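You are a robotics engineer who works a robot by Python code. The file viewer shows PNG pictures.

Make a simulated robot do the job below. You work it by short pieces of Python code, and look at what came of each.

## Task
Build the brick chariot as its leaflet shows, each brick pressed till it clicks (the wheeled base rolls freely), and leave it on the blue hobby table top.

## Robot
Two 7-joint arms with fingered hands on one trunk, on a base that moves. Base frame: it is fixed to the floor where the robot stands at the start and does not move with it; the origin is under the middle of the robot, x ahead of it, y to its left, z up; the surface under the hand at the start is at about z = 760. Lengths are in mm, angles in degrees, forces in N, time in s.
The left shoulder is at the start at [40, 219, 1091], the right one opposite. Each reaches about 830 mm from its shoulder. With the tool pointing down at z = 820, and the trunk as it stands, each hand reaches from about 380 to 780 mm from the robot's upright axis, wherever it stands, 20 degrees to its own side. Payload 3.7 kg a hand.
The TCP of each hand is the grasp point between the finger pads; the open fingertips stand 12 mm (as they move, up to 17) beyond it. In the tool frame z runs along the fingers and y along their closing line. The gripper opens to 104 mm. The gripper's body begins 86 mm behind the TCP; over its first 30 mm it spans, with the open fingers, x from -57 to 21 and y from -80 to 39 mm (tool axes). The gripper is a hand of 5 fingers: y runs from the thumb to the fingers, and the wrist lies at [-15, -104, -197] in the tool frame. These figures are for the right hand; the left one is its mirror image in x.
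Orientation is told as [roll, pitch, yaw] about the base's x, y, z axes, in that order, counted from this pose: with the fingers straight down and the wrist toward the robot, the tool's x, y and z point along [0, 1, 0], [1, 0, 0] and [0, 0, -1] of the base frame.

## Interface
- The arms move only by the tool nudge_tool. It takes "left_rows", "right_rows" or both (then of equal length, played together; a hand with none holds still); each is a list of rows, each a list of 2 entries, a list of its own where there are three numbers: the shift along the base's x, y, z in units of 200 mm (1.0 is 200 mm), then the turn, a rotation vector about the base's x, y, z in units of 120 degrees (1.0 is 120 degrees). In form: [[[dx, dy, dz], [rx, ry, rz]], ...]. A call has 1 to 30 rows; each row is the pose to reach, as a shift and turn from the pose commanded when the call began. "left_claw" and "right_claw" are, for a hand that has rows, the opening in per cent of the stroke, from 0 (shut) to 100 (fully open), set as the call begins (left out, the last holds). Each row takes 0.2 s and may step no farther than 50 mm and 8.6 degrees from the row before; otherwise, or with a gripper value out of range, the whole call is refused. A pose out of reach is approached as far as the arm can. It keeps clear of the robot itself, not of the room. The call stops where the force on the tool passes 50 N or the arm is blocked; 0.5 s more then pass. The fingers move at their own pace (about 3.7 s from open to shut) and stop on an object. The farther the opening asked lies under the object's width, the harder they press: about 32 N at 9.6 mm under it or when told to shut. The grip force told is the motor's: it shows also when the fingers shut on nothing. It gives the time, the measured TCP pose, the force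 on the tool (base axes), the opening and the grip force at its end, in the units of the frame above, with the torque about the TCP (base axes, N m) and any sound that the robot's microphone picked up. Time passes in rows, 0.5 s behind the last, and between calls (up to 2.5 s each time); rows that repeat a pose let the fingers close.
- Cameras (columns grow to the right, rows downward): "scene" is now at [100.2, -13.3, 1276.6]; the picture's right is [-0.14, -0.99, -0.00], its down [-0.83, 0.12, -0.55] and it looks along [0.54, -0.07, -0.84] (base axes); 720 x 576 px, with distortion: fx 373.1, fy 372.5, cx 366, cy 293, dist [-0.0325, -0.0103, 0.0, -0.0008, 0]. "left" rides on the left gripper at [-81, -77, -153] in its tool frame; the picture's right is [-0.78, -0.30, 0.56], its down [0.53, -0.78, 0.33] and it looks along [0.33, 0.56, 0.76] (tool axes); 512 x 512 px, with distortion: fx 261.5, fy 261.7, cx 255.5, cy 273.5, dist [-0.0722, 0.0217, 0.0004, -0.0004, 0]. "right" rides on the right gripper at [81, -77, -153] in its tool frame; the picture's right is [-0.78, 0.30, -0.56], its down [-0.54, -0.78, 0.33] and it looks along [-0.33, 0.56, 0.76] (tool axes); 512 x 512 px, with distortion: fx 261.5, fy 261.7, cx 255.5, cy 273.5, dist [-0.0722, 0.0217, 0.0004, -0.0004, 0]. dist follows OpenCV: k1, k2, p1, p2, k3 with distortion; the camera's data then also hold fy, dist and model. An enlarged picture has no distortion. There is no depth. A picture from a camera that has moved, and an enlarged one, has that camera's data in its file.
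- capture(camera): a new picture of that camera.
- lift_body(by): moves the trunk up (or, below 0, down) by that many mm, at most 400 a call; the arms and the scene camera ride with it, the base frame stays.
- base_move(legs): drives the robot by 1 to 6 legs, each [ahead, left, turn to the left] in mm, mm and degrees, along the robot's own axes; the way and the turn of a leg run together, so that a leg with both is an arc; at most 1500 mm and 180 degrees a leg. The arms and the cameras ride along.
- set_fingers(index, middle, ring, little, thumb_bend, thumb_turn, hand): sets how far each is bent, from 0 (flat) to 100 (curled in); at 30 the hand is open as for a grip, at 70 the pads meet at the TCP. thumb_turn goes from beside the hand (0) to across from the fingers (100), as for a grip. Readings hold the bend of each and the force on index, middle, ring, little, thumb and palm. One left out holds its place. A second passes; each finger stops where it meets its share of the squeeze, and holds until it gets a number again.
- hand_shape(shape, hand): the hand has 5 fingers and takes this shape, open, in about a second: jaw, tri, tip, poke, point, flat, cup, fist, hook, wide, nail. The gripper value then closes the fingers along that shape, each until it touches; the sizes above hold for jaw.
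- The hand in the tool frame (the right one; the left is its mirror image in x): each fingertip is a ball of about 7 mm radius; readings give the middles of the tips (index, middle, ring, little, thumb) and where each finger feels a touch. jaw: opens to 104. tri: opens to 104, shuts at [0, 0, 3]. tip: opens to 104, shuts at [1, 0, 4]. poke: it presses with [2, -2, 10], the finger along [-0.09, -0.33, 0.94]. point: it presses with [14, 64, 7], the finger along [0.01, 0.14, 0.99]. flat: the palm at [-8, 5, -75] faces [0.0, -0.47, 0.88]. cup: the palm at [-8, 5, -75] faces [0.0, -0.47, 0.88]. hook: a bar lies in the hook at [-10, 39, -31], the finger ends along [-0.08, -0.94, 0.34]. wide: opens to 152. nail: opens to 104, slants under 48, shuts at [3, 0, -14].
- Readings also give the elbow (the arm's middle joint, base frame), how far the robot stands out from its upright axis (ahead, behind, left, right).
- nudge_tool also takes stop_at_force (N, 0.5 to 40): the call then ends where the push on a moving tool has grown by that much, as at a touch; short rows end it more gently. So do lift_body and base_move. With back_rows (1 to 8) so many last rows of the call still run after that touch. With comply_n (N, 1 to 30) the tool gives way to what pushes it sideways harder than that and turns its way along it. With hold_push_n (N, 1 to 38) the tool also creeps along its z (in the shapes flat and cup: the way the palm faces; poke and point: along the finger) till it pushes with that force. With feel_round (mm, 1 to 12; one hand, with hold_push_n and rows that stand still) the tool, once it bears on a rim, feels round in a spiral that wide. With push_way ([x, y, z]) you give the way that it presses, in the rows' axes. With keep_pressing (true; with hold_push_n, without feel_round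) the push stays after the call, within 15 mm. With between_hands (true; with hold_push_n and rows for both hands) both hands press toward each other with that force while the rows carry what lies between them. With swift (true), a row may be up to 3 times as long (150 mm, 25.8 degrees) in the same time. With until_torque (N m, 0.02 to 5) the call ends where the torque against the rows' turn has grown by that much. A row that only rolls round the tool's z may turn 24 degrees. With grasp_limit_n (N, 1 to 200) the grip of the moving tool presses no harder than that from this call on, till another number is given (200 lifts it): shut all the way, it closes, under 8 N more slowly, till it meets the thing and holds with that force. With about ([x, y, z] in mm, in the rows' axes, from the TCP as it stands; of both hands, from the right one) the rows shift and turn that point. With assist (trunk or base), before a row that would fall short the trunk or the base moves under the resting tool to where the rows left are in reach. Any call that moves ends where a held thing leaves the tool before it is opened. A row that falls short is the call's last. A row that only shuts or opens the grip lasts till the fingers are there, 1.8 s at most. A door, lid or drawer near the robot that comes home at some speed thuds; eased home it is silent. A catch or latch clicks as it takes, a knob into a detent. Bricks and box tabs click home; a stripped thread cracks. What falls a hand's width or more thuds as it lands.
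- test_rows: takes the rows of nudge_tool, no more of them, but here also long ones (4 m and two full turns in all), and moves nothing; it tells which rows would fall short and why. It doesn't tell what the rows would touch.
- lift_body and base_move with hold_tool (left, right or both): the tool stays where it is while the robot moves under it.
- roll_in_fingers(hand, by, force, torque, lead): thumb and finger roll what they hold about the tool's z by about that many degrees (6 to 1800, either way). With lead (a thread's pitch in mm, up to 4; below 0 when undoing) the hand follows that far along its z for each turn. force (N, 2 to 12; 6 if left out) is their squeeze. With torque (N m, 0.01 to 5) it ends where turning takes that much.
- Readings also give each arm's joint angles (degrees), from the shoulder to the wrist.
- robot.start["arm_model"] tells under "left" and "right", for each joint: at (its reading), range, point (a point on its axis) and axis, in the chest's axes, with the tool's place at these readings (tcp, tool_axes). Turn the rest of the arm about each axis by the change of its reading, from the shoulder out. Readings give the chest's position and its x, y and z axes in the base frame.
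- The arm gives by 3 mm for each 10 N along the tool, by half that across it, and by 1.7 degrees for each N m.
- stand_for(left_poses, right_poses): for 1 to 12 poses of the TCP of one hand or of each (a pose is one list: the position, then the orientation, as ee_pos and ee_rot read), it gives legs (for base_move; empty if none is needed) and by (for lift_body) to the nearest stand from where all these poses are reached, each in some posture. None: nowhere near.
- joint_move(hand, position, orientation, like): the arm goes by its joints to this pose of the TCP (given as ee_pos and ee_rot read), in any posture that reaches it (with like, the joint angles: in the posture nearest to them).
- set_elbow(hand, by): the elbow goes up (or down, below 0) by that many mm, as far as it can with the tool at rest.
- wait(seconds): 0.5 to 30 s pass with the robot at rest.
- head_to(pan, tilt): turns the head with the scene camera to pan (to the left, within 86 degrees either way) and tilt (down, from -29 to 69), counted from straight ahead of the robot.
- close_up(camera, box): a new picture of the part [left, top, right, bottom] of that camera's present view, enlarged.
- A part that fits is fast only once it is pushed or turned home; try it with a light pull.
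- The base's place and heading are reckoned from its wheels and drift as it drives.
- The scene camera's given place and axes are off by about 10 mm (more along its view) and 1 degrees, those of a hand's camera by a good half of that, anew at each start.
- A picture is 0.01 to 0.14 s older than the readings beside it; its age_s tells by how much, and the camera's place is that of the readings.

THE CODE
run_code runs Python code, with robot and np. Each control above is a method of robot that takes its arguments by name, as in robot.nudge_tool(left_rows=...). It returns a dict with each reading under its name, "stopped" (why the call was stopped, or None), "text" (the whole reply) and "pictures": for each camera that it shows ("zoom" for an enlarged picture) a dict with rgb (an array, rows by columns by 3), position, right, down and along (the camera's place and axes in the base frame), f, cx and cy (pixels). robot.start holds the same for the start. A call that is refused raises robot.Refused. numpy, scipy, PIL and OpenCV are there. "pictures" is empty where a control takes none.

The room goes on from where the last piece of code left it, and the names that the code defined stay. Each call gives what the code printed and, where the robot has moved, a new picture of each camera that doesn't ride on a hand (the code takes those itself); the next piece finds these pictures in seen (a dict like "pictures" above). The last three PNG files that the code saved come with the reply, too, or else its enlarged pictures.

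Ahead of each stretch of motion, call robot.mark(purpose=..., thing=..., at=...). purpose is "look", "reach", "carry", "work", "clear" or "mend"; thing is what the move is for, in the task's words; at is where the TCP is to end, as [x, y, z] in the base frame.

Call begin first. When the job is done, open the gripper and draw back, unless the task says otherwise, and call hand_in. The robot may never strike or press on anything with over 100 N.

Request:
begin()

```text
The code runs in /workdir/runs/start0.
time: 0.0
left_ee_pos: [590.2, 9.7, 1031.5]
left_ee_rot: [0.1, 0.0, 0.1]
left_force: [0.0, -0.6, 0.0]
left_moment: [0.03, -0.02, -0.01]
left_grip_width: 103.5
left_gripper_force: 0.0
left_shape: jaw
left_bend: [30.0, 30.0, 30.0, 30.0, 30.0, 97.0]
left_finger forces: [0.0, 0.1, 0.0, 0.0, 0.0, 0.0]
left_fingertips: [[-6.0, 57.8, 2.5], [11.3, 58.9, 4.0], [27.5, 60.5, 0.0], [43.1, 57.0, -18.8], [0.2, -58.8, 1.6]]
left_joint angles: [95.1, 12.3, -70.9, 76.9, 57.1, -92.9, 58.5]
left_elbow: [350.6, 268.7, 1125.8]
right_ee_pos: [414.3, -420.2, 1060.7]
right_ee_rot: [0.1, 0.0, 0.0]
right_force: [0.2, 0.1, 0.2]
right_moment: [0.02, 0.01, 0.0]
right_grip_width: 103.7
right_gripper_force: 0.0
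right_shape: jaw
right_bend: [30.0, 30.0, 30.0, 30.0, 30.0, 97.0]
right_finger forces: [0.0, 0.1, 0.0, 0.0, 0.1, 0.0]
right_fingertips: [[6.2, 58.3, 2.5], [-10.7, 58.6, 4.3], [-28.0, 58.9, 0.3], [-42.9, 56.8, -18.8], [0.1, -58.8, 1.6]]
right_joint angles: [50.3, 70.9, -4.3, 110.3, 75.3, -105.1, 21.2]
right_elbow: [136.9, -519.7, 1037.8]
trunk travel left (down, up): [-329.0, 143.0]
robot x, y, heading: [0.5, -2.9, 0.1]
stands out: [666.0, 385.0, 340.0, 592.0]
chest position: [1.4, -1.6, 1089.6]
chest axes: [[1.0, 0.0, -0.0018], [0.0, 1.0, 0.0019], [0.0018, -0.0019, 1.0]]
head pan, tilt: [-8.0, 56.7]
at 0 s; pictures: scene
```

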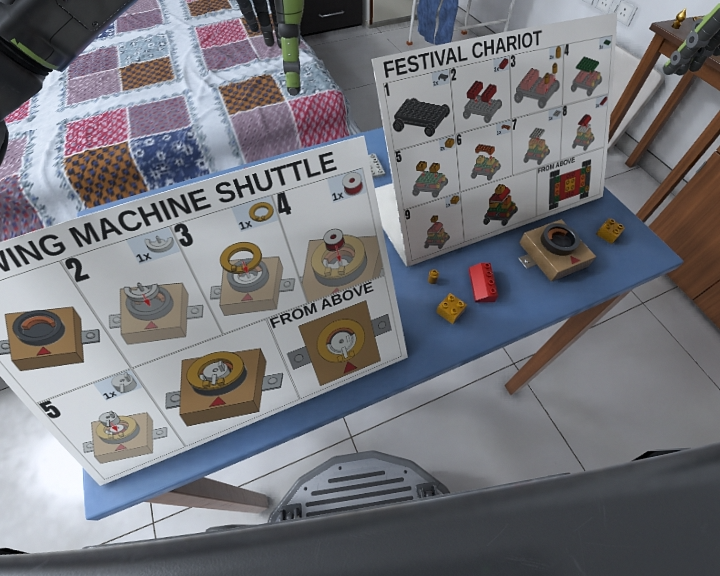

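```python
r=robot.close_up(camera="scene", box=[370,10,630,270])
print(r['text'])
from PIL import Image
def sv(p,name,scale=1):
    im=Image.fromarray(p['rgb'])
    if scale!=1: im=im.resize((int(im.width*scale),int(im.height*scale)),Image.LANCZOS)
    im.save(name)
sv(r['pictures']['zoom'],'a.png')
print({k:v for k,v in r['pictures']['zoom'].items() if k!='rgb'}, r['pictures']['zoom']['rgb'].shape)
print(robot.start.keys())
print(robot.start['arm_model'])
```

```text
2.09 times; it has an f, cx and cy of its own
{'position': array([ 100.2,  -13.3, 1276.6]), 'right': array([-0.1394, -0.9902, -0.0016]), 'down': array([-0.8286,  0.1175, -0.5474]), 'along': array([ 0.5423, -0.075 , -0.8369]), 'f': 779.1, 'cx': 63.5, 'cy': 626.7, 'age_s': 0.07} (579, 720, 3)
dict_keys(['stopped', 'text', 'time', 'left_ee_pos', 'left_ee_rot', 'left_force', 'left_moment', 'left_grip_width', 'left_gripper_force', 'left_shape', 'left_bend', 'left_finger forces', 'left_fingertips', 'left_joint angles', 'left_elbow', 'right_ee_pos', 'right_ee_rot', 'right_force', 'right_moment', 'right_grip_width', 'right_gripper_force', 'right_shape', 'right_bend', 'right_finger forces', 'right_fingertips', 'right_joint angles', 'right_elbow', 'trunk travel left (down, up)', 'robot x, y, heading', 'stands out', 'chest position', 'chest axes', 'head pan, tilt', 'pictures', 'arm_model'])
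{'left': {'at': [95.08, 12.27, -70.86, 76.93, 57.11, -92.86, 58.5], 'range': [[-66.0, 170.0], [-23.0, 147.0], [-147.0, 147.0], [2.0, 144.0], [-164.0, 164.0], [-115.0, 115.0], [-172.0, 172.0]], 'point': [[38.0, 152.7, 0.4], [38.0, 221.2, 0.2], [130.6, 241.4, 8.6], [350.1, 270.2, 35.1], [404.4, 198.8, 68.7], [481.3, 29.5, 139.8], [514.5, 29.4, 96.0]], 'axis': [[0.0, -1.0, 0.0019], [-0.0904, 0.0019, 0.9959], [-0.9732, -0.2127, -0.0879], [0.1548, -0.3221, -0.934], [-0.3859, 0.8505, -0.3573], [-0.6796, -0.524, -0.5133], [-0.6038, 0.0022, 0.7971]], 'slides': [False, False, False, False, False, False, False], 'tcp': [586.2, 13.9, -57.1], 'tool_axes': [[-0.0001, 1.0, -0.0028], [1.0, 0.0001, 0.0025], [0.0025, -0.0028, -1.0]]}, 'right': {'at': [50.27, 70.85, -4.3, 110.25, 75.33, -105.09, 21.19], 'range': [[-66.0, 170.0], [-23.0, 147.0], [-147.0, 147.0], [2.0, 144.0], [-164.0, 164.0], [-115.0, 115.0], [-172.0, 172.0]], 'point': [[38.0, -148.6, 0.9], [38.0, -217.1, 1.1], [62.0, -307.0, -18.7], [132.0, -516.3, -50.3], [194.0, -501.0, 21.1], [305.5, -431.0, 170.4], [338.7, -431.1, 126.6]], 'axis': [[0.0, -1.0, 0.0019], [-0.6378, -0.0014, -0.7702], [0.2526, -0.9451, -0.2074], [-0.6778, -0.3259, 0.6591], [0.5604, 0.3514, 0.75], [0.2889, -0.9316, 0.2207], [0.6036, -0.0017, -0.7973]], 'slides': [False, False, False, False, False, False, False], 'tcp': [410.4, -416.4, -26.6], 'tool_axes': [[-0.0007, 1.0, -0.0026], [1.0, 0.0007, 0.0022], [0.0022, -0.0026, -1.0]]}}
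at 0 s; pictures: a.png
```

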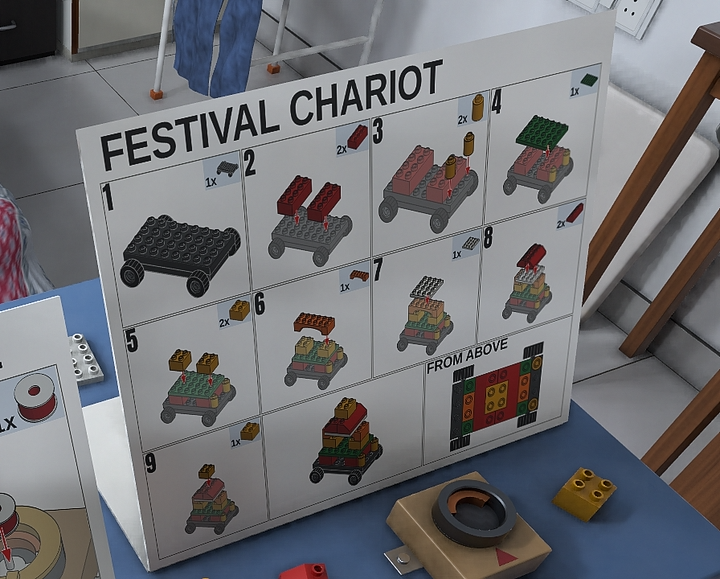

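```python
def zoom(box,name,cam="scene"):
    r=robot.close_up(camera=cam, box=box)
    sv(r['pictures']['zoom'],name)
    return r['pictures']['zoom']
z=zoom([380,60,510,160],'a.png')
z=zoom([500,30,620,130],'b.png')
z=zoom([400,120,520,220],'c.png')
```

```text
at 0 s; pictures: a.png, b.png, c.png
```

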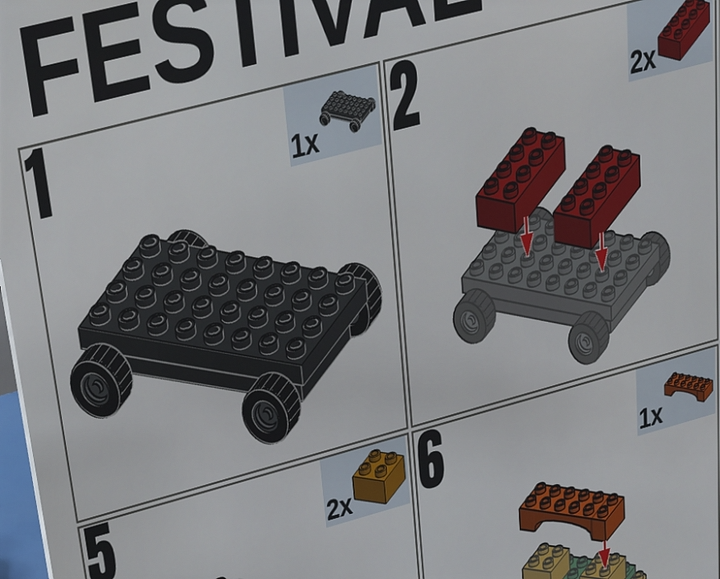

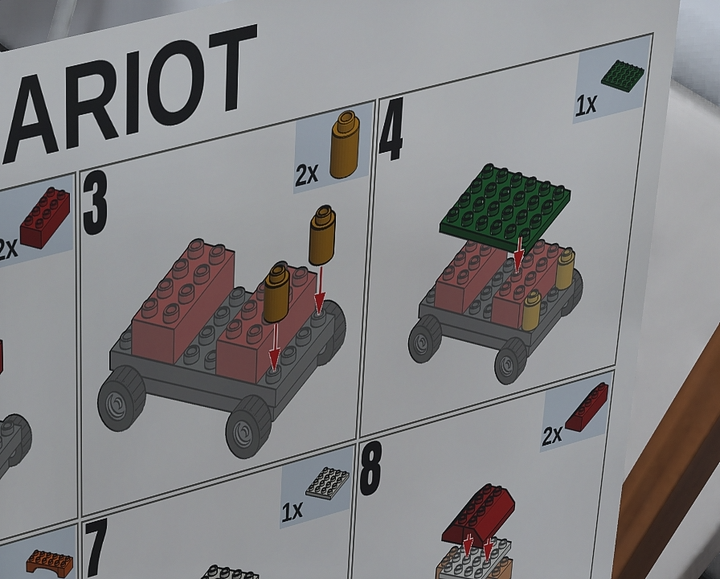

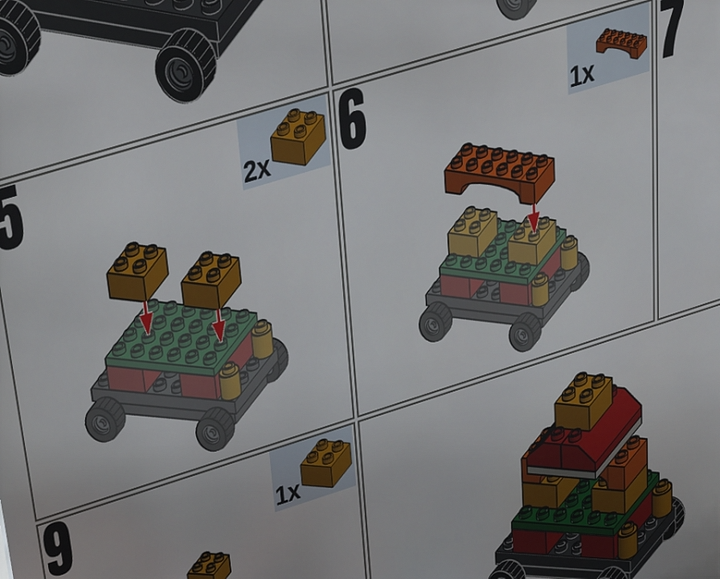

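```python
z=zoom([510,90,610,180],'a.png')
z=zoom([410,175,530,265],'b.png')
z=zoom([525,145,605,215],'c.png')
```

```text
at 0 s; pictures: a.png, b.png, c.png
```

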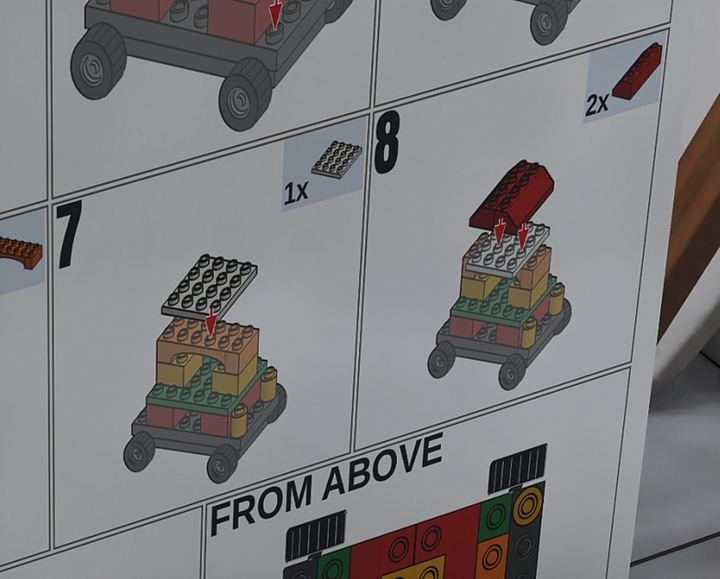

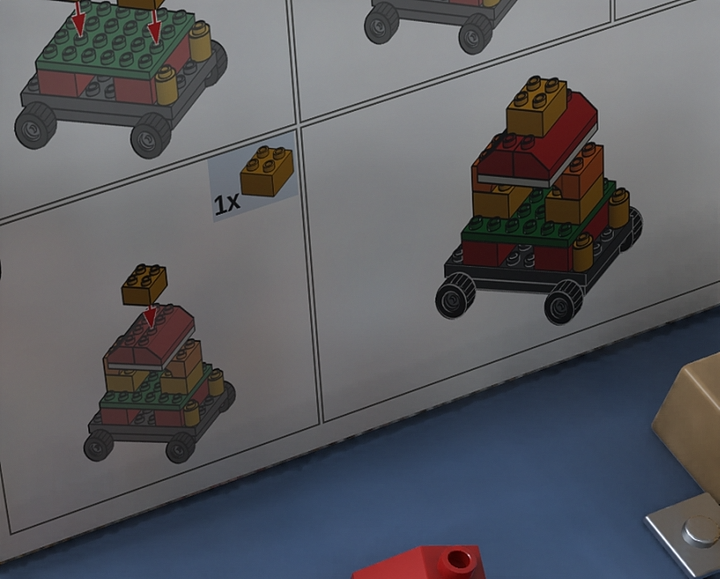

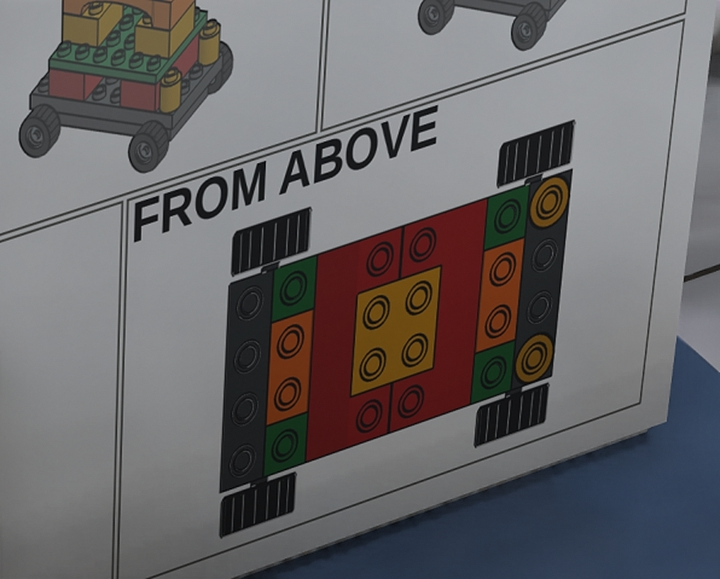

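```python
r=robot.capture(camera="left"); sv(r['pictures']['left'],'a.png',1.6)
r=robot.capture(camera="right"); sv(r['pictures']['right'],'b.png',1.6)
z=zoom([400,200,650,340],'c.png')
```

```text
at 0 s; pictures: a.png, b.png, c.png
```

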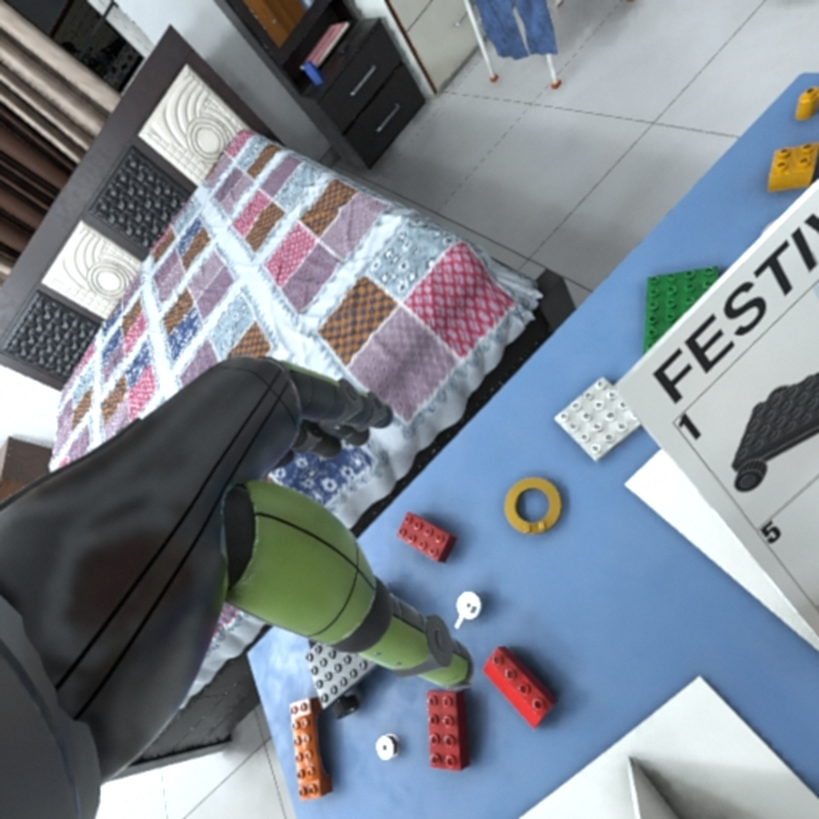

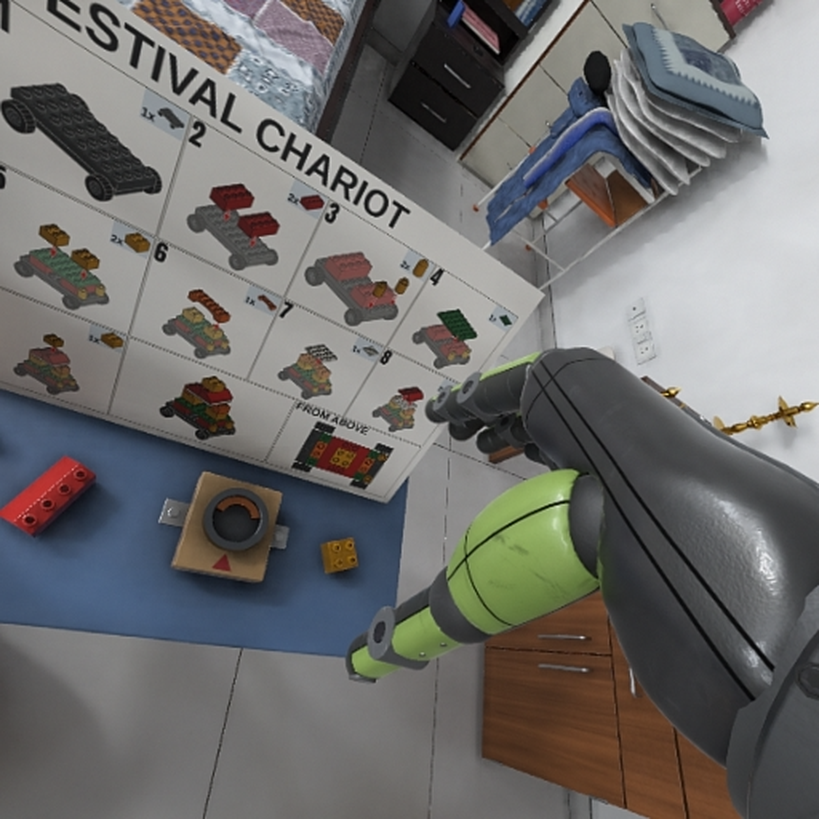

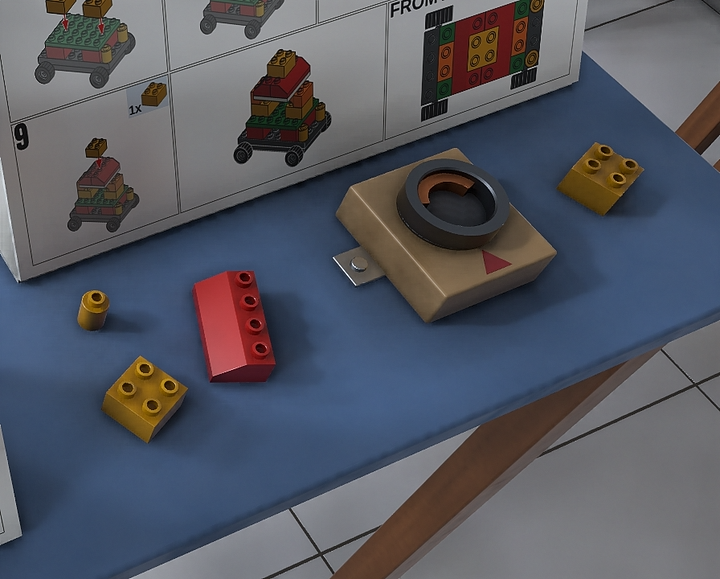

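```python
import cv2
from scipy.spatial.transform import Rotation as Rot
CAM={'scene':dict(fx=373.1,fy=372.5,cx=366,cy=293,dist=[-0.0325,-0.0103,0,-0.0008,0]),
     'left':dict(fx=261.5,fy=261.7,cx=255.5,cy=273.5,dist=[-0.0722,0.0217,0.0004,-0.0004,0])}
CAM['right']=CAM['left']
def cap(c):
    p=robot.capture(camera=c)['pictures'][c]; p['cam']=c; return p
def KD(p):
    if 'dist' in p and p['dist'] is not None:
        return np.array([[p['f'],0,p['cx']],[0,p.get('fy',p['f']),p['cy']],[0,0,1]]),np.array(p['dist'],float)
    return np.array([[p['f'],0,p['cx']],[0,p['f'],p['cy']],[0,0,1]]),np.zeros(5)
def Rm(p):
    R=np.array([p['right'],p['down'],p['along']],float).T
    u,s,vt=np.linalg.svd(R); return u@vt
def ray(p,uv):
    K,D=KD(p); uv=np.array(uv,float).reshape(-1,1,2)
    n=cv2.undistortPoints(uv,K,D).reshape(-1,2)
    d=np.c_[n,np.ones(len(n))]@Rm(p).T
    return d/np.linalg.norm(d,axis=1)[:,None]
def onz(p,uv,z):
    d=ray(p,uv); o=np.array(p['position'])
    return o+d*((z-o[2])/d[:,2])[:,None]
def proj(p,X):
    K,D=KD(p); X=np.array(X,float).reshape(-1,3)
    Xc=(X-np.array(p['position']))@Rm(p)
    x=Xc[:,0]/Xc[:,2]; y=Xc[:,1]/Xc[:,2]; r2=x*x+y*y
    k=1+D[0]*r2+D[1]*r2*r2+D[4]*r2**3
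    xd=x*k+2*D[2]*x*y+D[3]*(r2+2*x*x); yd=y*k+D[2]*(r2+2*y*y)+2*D[3]*x*y
    uv=np.c_[K[0,0]*xd+K[0,2],K[1,1]*yd+K[1,2]]
    uv[(Xc[:,2]<=1)|(r2>4)]=-1e4
    return uv
def ortho(p,xr,yr,z,s=1.0):
    # picture: up = +x, left = +y
    xs=np.arange(xr[1],xr[0],-1/s); ys=np.arange(yr[1],yr[0],-1/s)
    Y,X=np.meshgrid(ys,xs)
    uv=proj(p,np.c_[X.ravel(),Y.ravel(),np.full(X.size,z)]).reshape(X.shape+(2,)).astype(np.float32)
    return cv2.remap(p['rgb'],uv[...,0],uv[...,1],cv2.INTER_CUBIC)
def grid(im,xr,yr,s,step=100):
    im=im.copy()
    for x in np.arange(np.ceil(xr[0]/step)*step,xr[1],step):
        r=int(round((xr[1]-x)*s)); cv2.line(im,(0,r),(im.shape[1],r),(255,255,0),1); cv2.putText(im,str(int(x)),(2,r-2),0,0.4,(255,255,0),1)
    for y in np.arange(np.ceil(yr[0]/step)*step,yr[1],step):
        c=int(round((yr[1]-y)*s)); cv2.line(im,(c,0),(c,im.shape[0]),(255,255,0),1); cv2.putText(im,str(int(y)),(c+2,12),0,0.4,(255,255,0),1)
    return im
S0=cap('scene');L0=cap('left');R0=cap('right')
print({k:v for k,v in L0.items() if k!='rgb'})
print({k:v for k,v in S0.items() if k!='rgb'})
xr=(100,1000);yr=(-650,550)
for p,n in ((S0,'a'),(L0,'b'),(R0,'c')):
    Image.fromarray(grid(ortho(p,xr,yr,760,0.9),xr,yr,0.9)).save(n+'.png')
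```

```text
{'position': array([ 513.9,  -71.8, 1184. ]), 'right': array([-0.2981, -0.775 , -0.5572]), 'down': array([-0.7772,  0.5361, -0.3297]), 'along': array([ 0.5543,  0.3347, -0.7621]), 'f': 261.5, 'cx': 255.5, 'cy': 273.5, 'fy': 261.7, 'dist': array([-0.0722,  0.0217,  0.0004, -0.0004,  0.    ]), 'model': 'radial', 'age_s': 0.082, 'cam': 'left'}
{'position': array([ 100.2,  -13.3, 1276.6]), 'right': array([-0.1394, -0.9902, -0.0016]), 'down': array([-0.8286,  0.1175, -0.5474]), 'along': array([ 0.5423, -0.075 , -0.8369]), 'f': 373.1, 'cx': 366.0, 'cy': 293.0, 'fy': 372.5, 'dist': array([-0.0325, -0.0103,  0.    , -0.0008,  0.    ]), 'model': 'radial', 'age_s': 0.07, 'cam': 'scene'}
at 0 s; pictures: a.png, b.png, c.png
```

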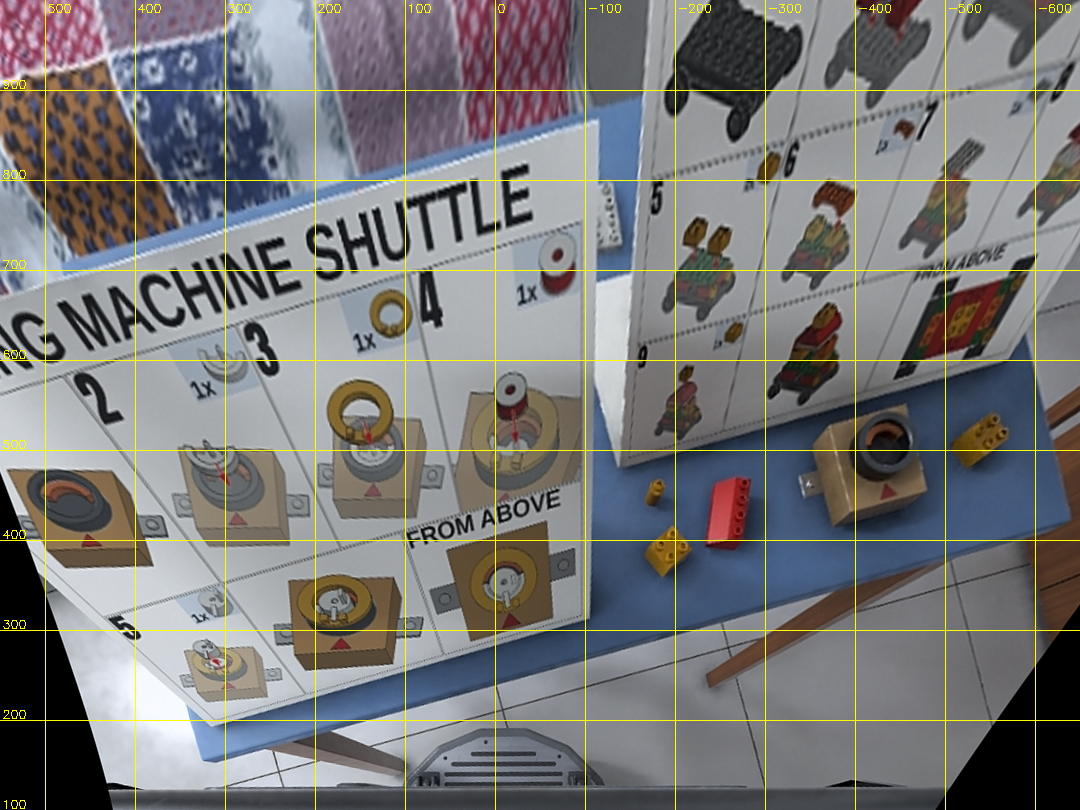

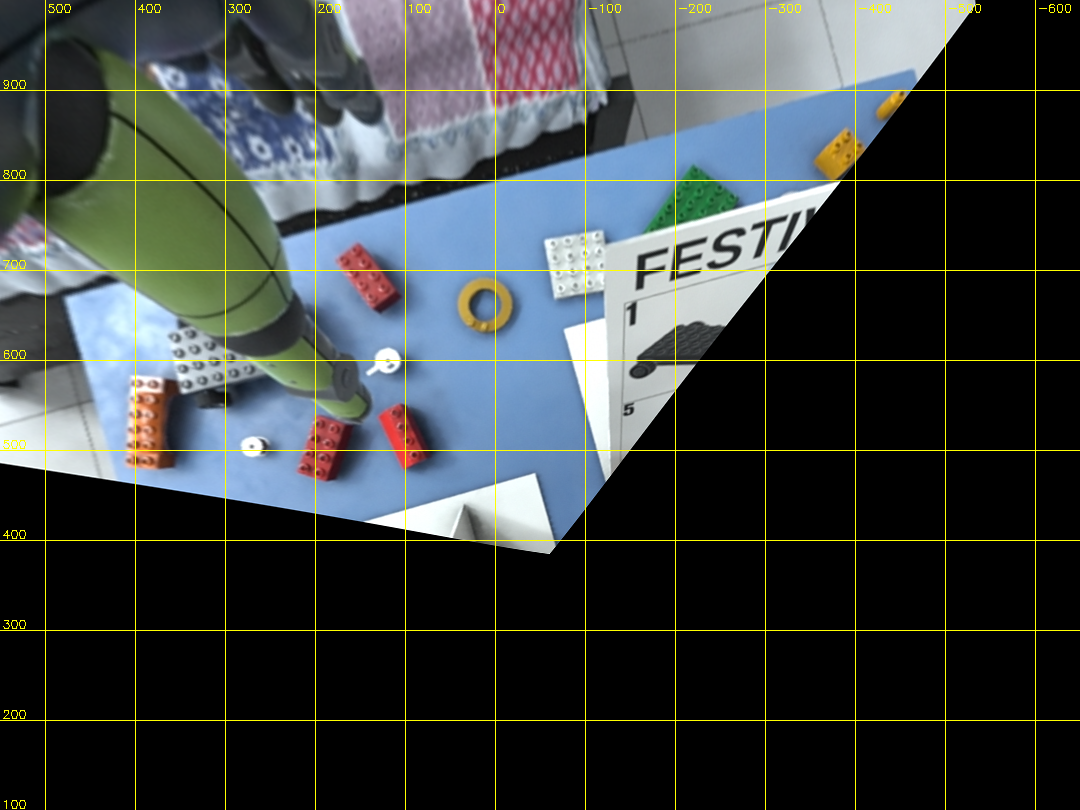

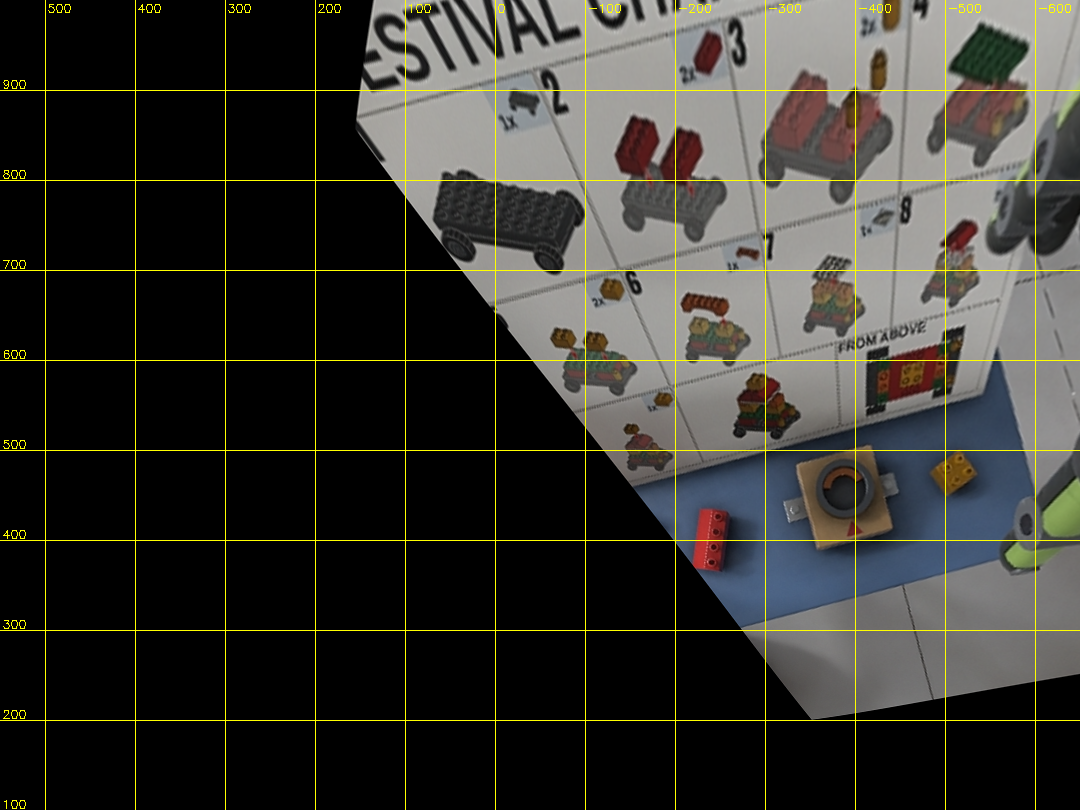

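```python
def tri(obs):
    A=np.zeros((3,3));b=np.zeros(3);L=[]
    for p,uv in obs:
        d=ray(p,uv)[0];o=np.array(p['position']);M=np.eye(3)-np.outer(d,d);A+=M;b+=M@o;L.append((M,o))
    X=np.linalg.solve(A,b)
    return X.round(1),[round(float(np.linalg.norm(M@(X-o))),1) for M,o in L]
print('chariot leaflet top left',tri([(S0,(372,58)),(L0,(614/1.6,384/1.6))]))
print('chariot leaflet top right',tri([(S0,(616,14)),(R0,(543/1.6,295/1.6))]))
print('chariot leaflet bottom right',tri([(S0,(601,196)),(R0,(386/1.6,501/1.6))]))
print('yellow',tri([(S0,(613,226)),(R0,(343/1.6,553/1.6))]))
print('slope',tri([(S0,(489,277)),(R0,(57/1.6,497/1.6))]))
print('rack foot',tri([(S0,(409,43)),(L0,(493/1.6,78/1.6))]))
print('bed corner floor',onz(L0,[(575/1.6,310/1.6),(548/1.6,272/1.6)],0),onz(L0,[(575/1.6,310/1.6),(548/1.6,272/1.6)],400))
print('bed patch',tri([(S0,(290,100)),(L0,(462/1.6,243/1.6))]),tri([(S0,(222,90)),(L0,(362/1.6,279/1.6))]))
xr=(-300,2500);yr=(-2000,1500)
Image.fromarray(grid(ortho(S0,xr,yr,0,0.3),xr,yr,0.3,500)).save('a.png')
Image.fromarray(grid(ortho(L0,xr,yr,0,0.3),xr,yr,0.3,500)).save('b.png')
Image.fromarray(grid(ortho(R0,xr,yr,0,0.3),xr,yr,0.3,500)).save('c.png')
```

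```text
chariot leaflet top left (array([ 576.8,  -87.3, 1060.2]), [0.3, 0.3])
chariot leaflet top right (array([ 689.7, -487.3, 1047.6]), [11.0, 11.0])
chariot leaflet bottom right (array([ 543.7, -512.9,  813.5]), [6.8, 6.8])
yellow (array([ 462.5, -484.1,  826.1]), [5.4, 5.4])
slope (array([ 399.7, -251.2,  808.5]), [6.9, 6.9])
rack foot (array([1832.4, -431. ,  540.8]), [13.5, 13.5])
bed corner floor [[1416.55998768 -266.01564174    0.        ]
 [1623.11831051 -280.69965098    0.        ]] [[1111.60728914 -200.40224926  400.        ]
 [1248.3823948  -210.12544457  400.        ]]
bed patch (array([820.2, -22.5, 913.9]), [62.6, 62.6]) (array([1287.5,  191.8,  679.6]), [72.2, 72.2])
at 0 s; pictures: a.png, b.png, c.png
```

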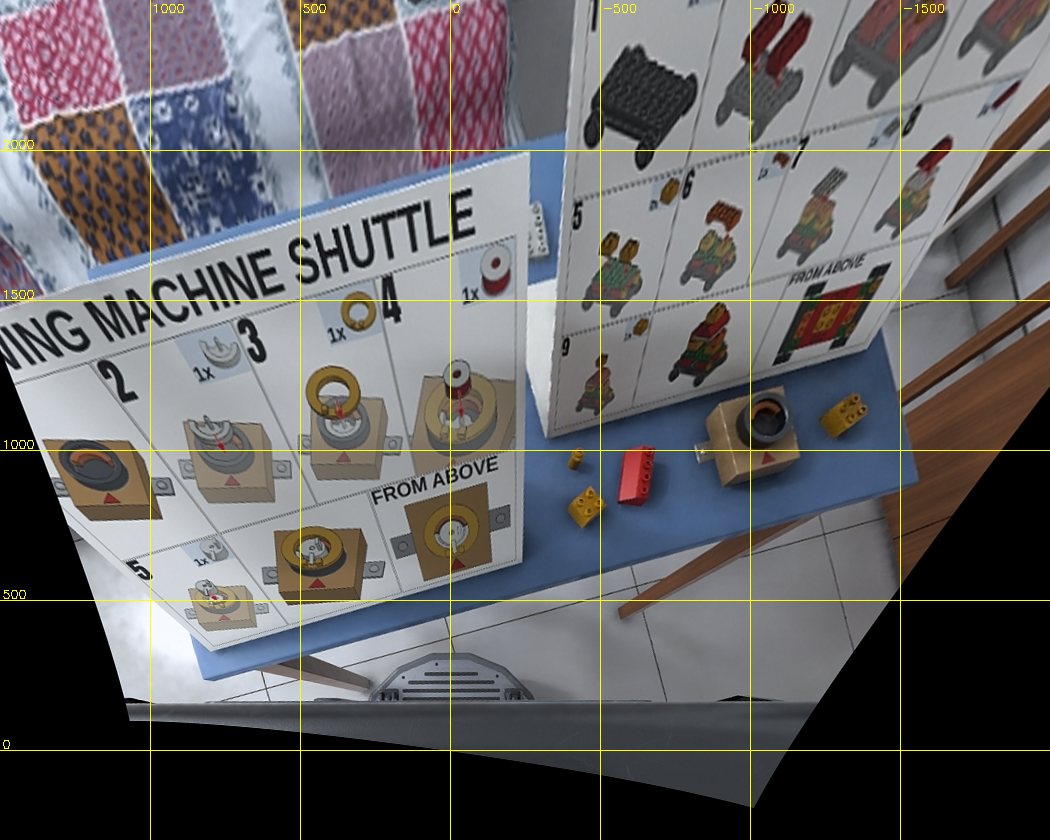

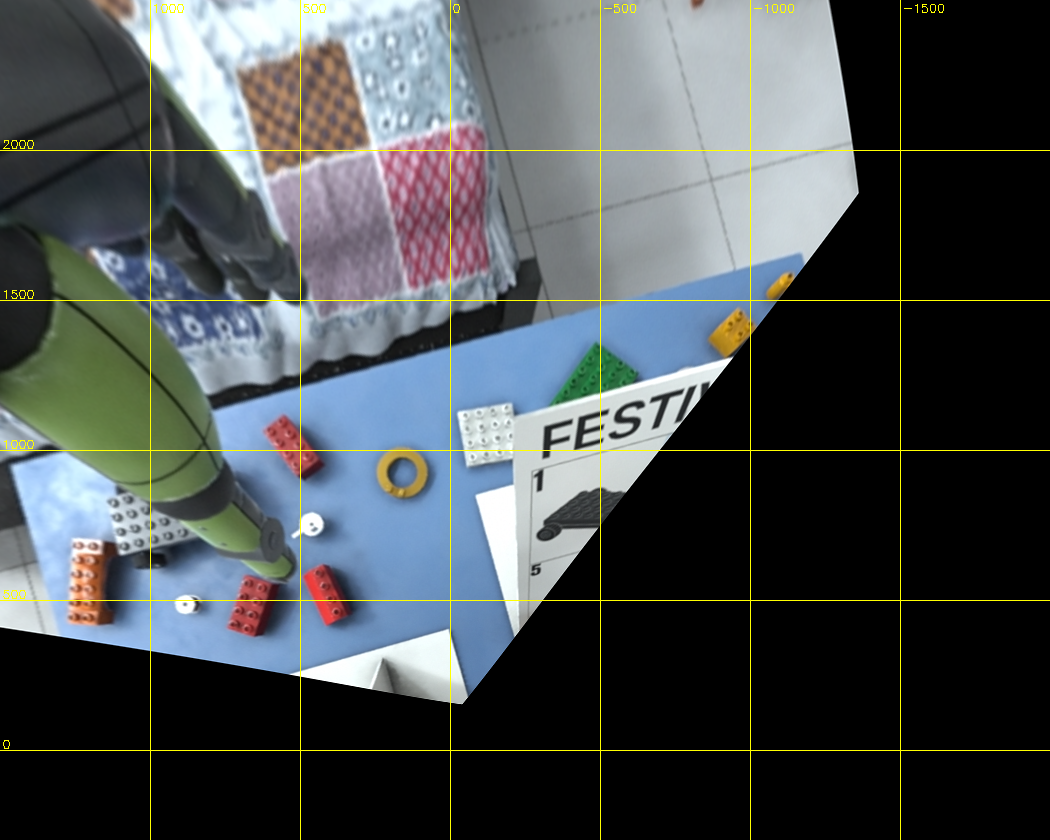

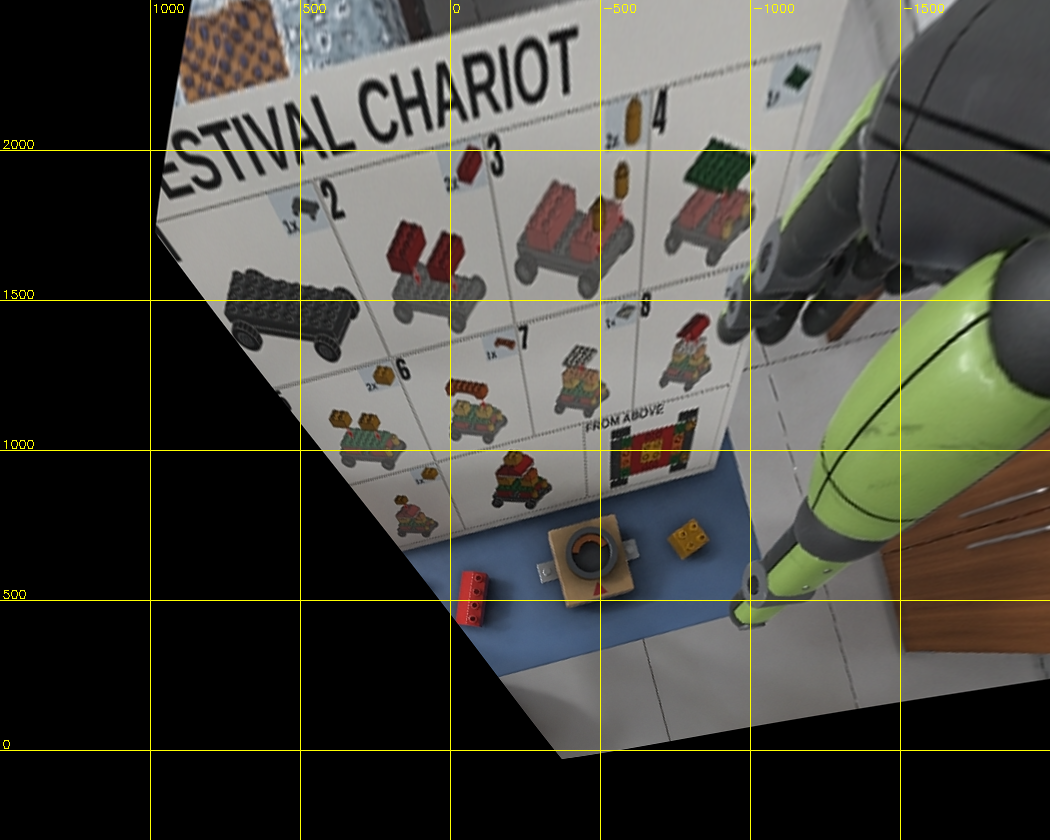

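```python
LOG=[]
def st(r,keys=('stopped','time','left_ee_pos','left_ee_rot','left_force','left_grip_width','right_ee_pos','right_ee_rot','right_force','right_grip_width','robot x, y, heading','chest position','head pan, tilt')):
    global last
    last=r
    for k in keys:
        if k in r: print(k,':',r[k])
last=robot.start
for p in (S0,L0,R0): p['rd']={k:v for k,v in robot.start.items() if k not in('pictures','arm_model','text')}
robot.mark(purpose="look",thing="bricks behind the leaflets",at=[590,10,1171])
r=robot.lift_body(by=140); st(r)
def snap(c):
    rr=robot.capture(camera=c); p=rr['pictures'][c]; p['cam']=c
    p['rd']={k:v for k,v in last.items() if k not in('pictures','arm_model','text')}
    LOG.append(p); return p
LOG+= [S0,L0,R0]
S1=snap('scene');L1=snap('left');R1=snap('right')
sv(L1,'a.png',1.6);sv(R1,'b.png',1.6);sv(S1,'c.png',1.3)
r=robot.head_to(pan=60,tilt=48); st(r,('head pan, tilt',))
S2=snap('scene')
```

```text
stopped : None
time : 2.4
left_ee_pos : [588.5, 10.5, 1170.7]
left_ee_rot : [0.1, 0.0, 0.1]
left_force : [-0.5, -0.1, 0.3]
left_grip_width : 103.5
right_ee_pos : [414.9, -420.6, 1199.3]
right_ee_rot : [0.1, 0.0, 0.0]
right_force : [-0.3, 0.4, -0.2]
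right_grip_width : 103.7
robot x, y, heading : [0.5, -2.9, 0.1]
chest position : [4.5, -2.3, 1228.1]
head pan, tilt : [-8.0, 56.7]
head pan, tilt : [60.0, 48.0]
at 4 s; pictures: scene, a.png, b.png, c.png
```

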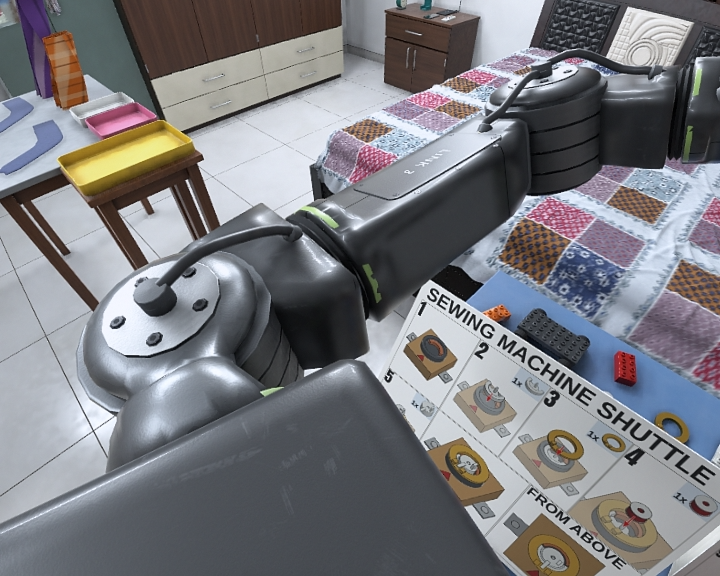

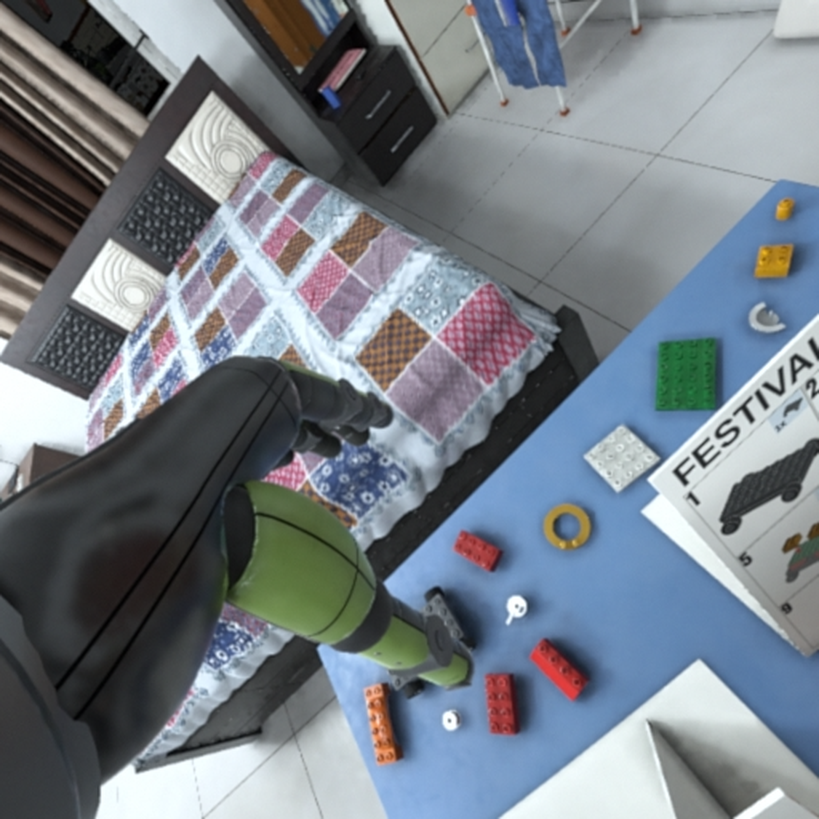

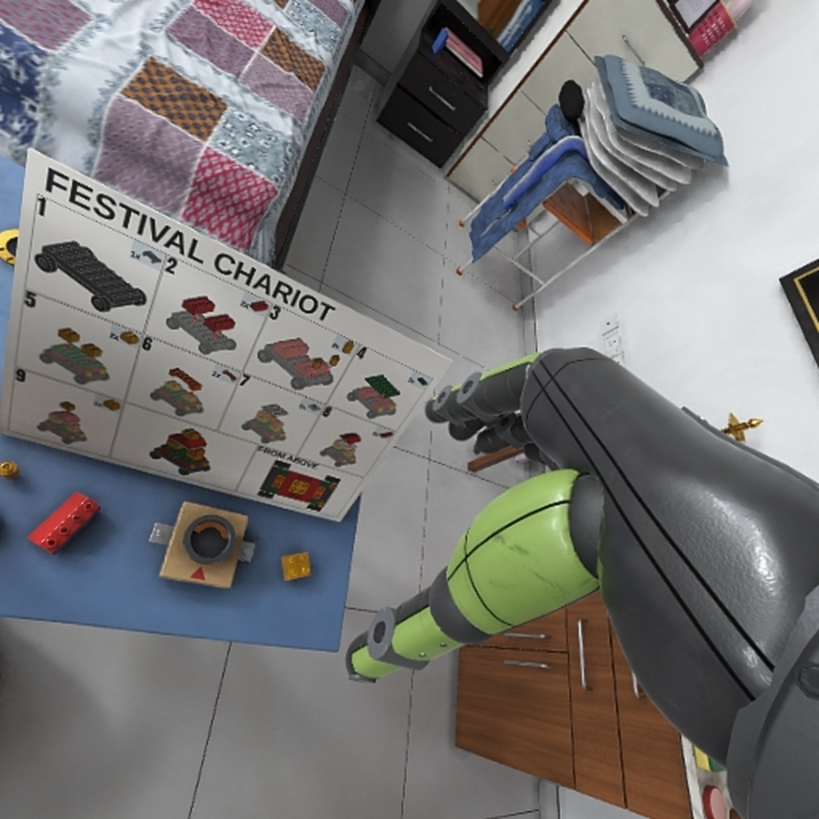

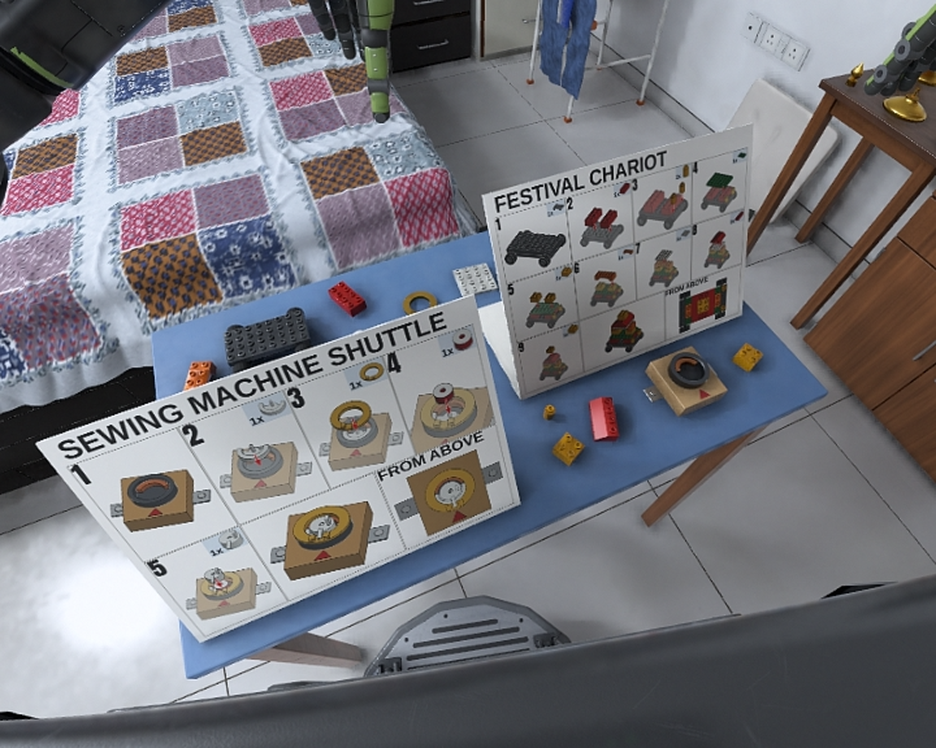

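```python
robot.mark(purpose="look",thing="floor round the hobby table",at=[590,10,1171])
r=robot.head_to(pan=-60,tilt=45); st(r,('head pan, tilt',))
S3=snap('scene')
xr=(-1000,2500);yr=(-2200,2200)
Image.fromarray(grid(ortho(S1,xr,yr,0,0.25),xr,yr,0.25,500)).save('a.png')
Image.fromarray(grid(ortho(S2,xr,yr,0,0.25),xr,yr,0.25,500)).save('b.png')
Image.fromarray(grid(ortho(S3,xr,yr,0,0.25),xr,yr,0.25,500)).save('c.png')
print(r['text'])
```

```text
head pan, tilt : [-59.9, 45.0]
time: 6.6
left_ee_pos: [590.1, 10.6, 1171.5]
left_ee_rot: [0.1, 0.0, 0.1]
left_force: [0.2, 0.7, -0.2]
left_moment: [0.02, -0.01, 0.01]
left_grip_width: 103.5
left_gripper_force: 0.0
left_shape: jaw
left_bend: [30.0, 30.0, 30.0, 30.0, 30.0, 97.0]
left_finger forces: [0.0, 0.0, 0.1, 0.0, 0.1, 0.0]
left_fingertips: [[-6.0, 57.8, 2.5], [11.3, 58.9, 4.0], [27.5, 60.5, 0.0], [43.1, 57.0, -18.8], [0.2, -58.8, 1.6]]
left_joint angles: [95.5, 12.3, -71.0, 77.0, 57.5, -93.1, 58.6]
left_elbow: [350.2, 266.1, 1266.2]
right_ee_pos: [414.5, -420.0, 1200.7]
right_ee_rot: [0.1, 0.0, 0.0]
right_force: [0.6, 0.6, 0.6]
right_moment: [-0.01, -0.02, -0.02]
right_grip_width: 103.7
right_gripper_force: 0.1
right_shape: jaw
right_bend: [30.0, 30.0, 30.0, 30.0, 30.0, 97.0]
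right_finger forces: [0.0, 0.1, 0.0, 0.0, 0.0, 0.1]
right_fingertips: [[6.2, 58.3, 2.5], [-10.7, 58.6, 4.3], [-28.0, 58.9, 0.3], [-42.9, 56.8, -18.8], [0.1, -58.8, 1.6]]
right_joint angles: [51.3, 71.1, -5.0, 110.1, 75.7, -105.3, 21.3]
right_elbow: [132.3, -518.1, 1174.9]
trunk travel left (down, up): [-469.0, 3.0]
robot x, y, heading: [0.5, -2.9, 0.1]
stands out: [666.0, 292.0, 339.0, 593.0]
chest position: [4.5, -2.3, 1228.2]
chest axes: [[1.0, 0.0, -0.0026], [0.0, 1.0, 0.0019], [0.0026, -0.0019, 1.0]]
head pan, tilt: [-59.9, 45.0]
at 7 s; pictures: scene, a.png, b.png, c.png
```

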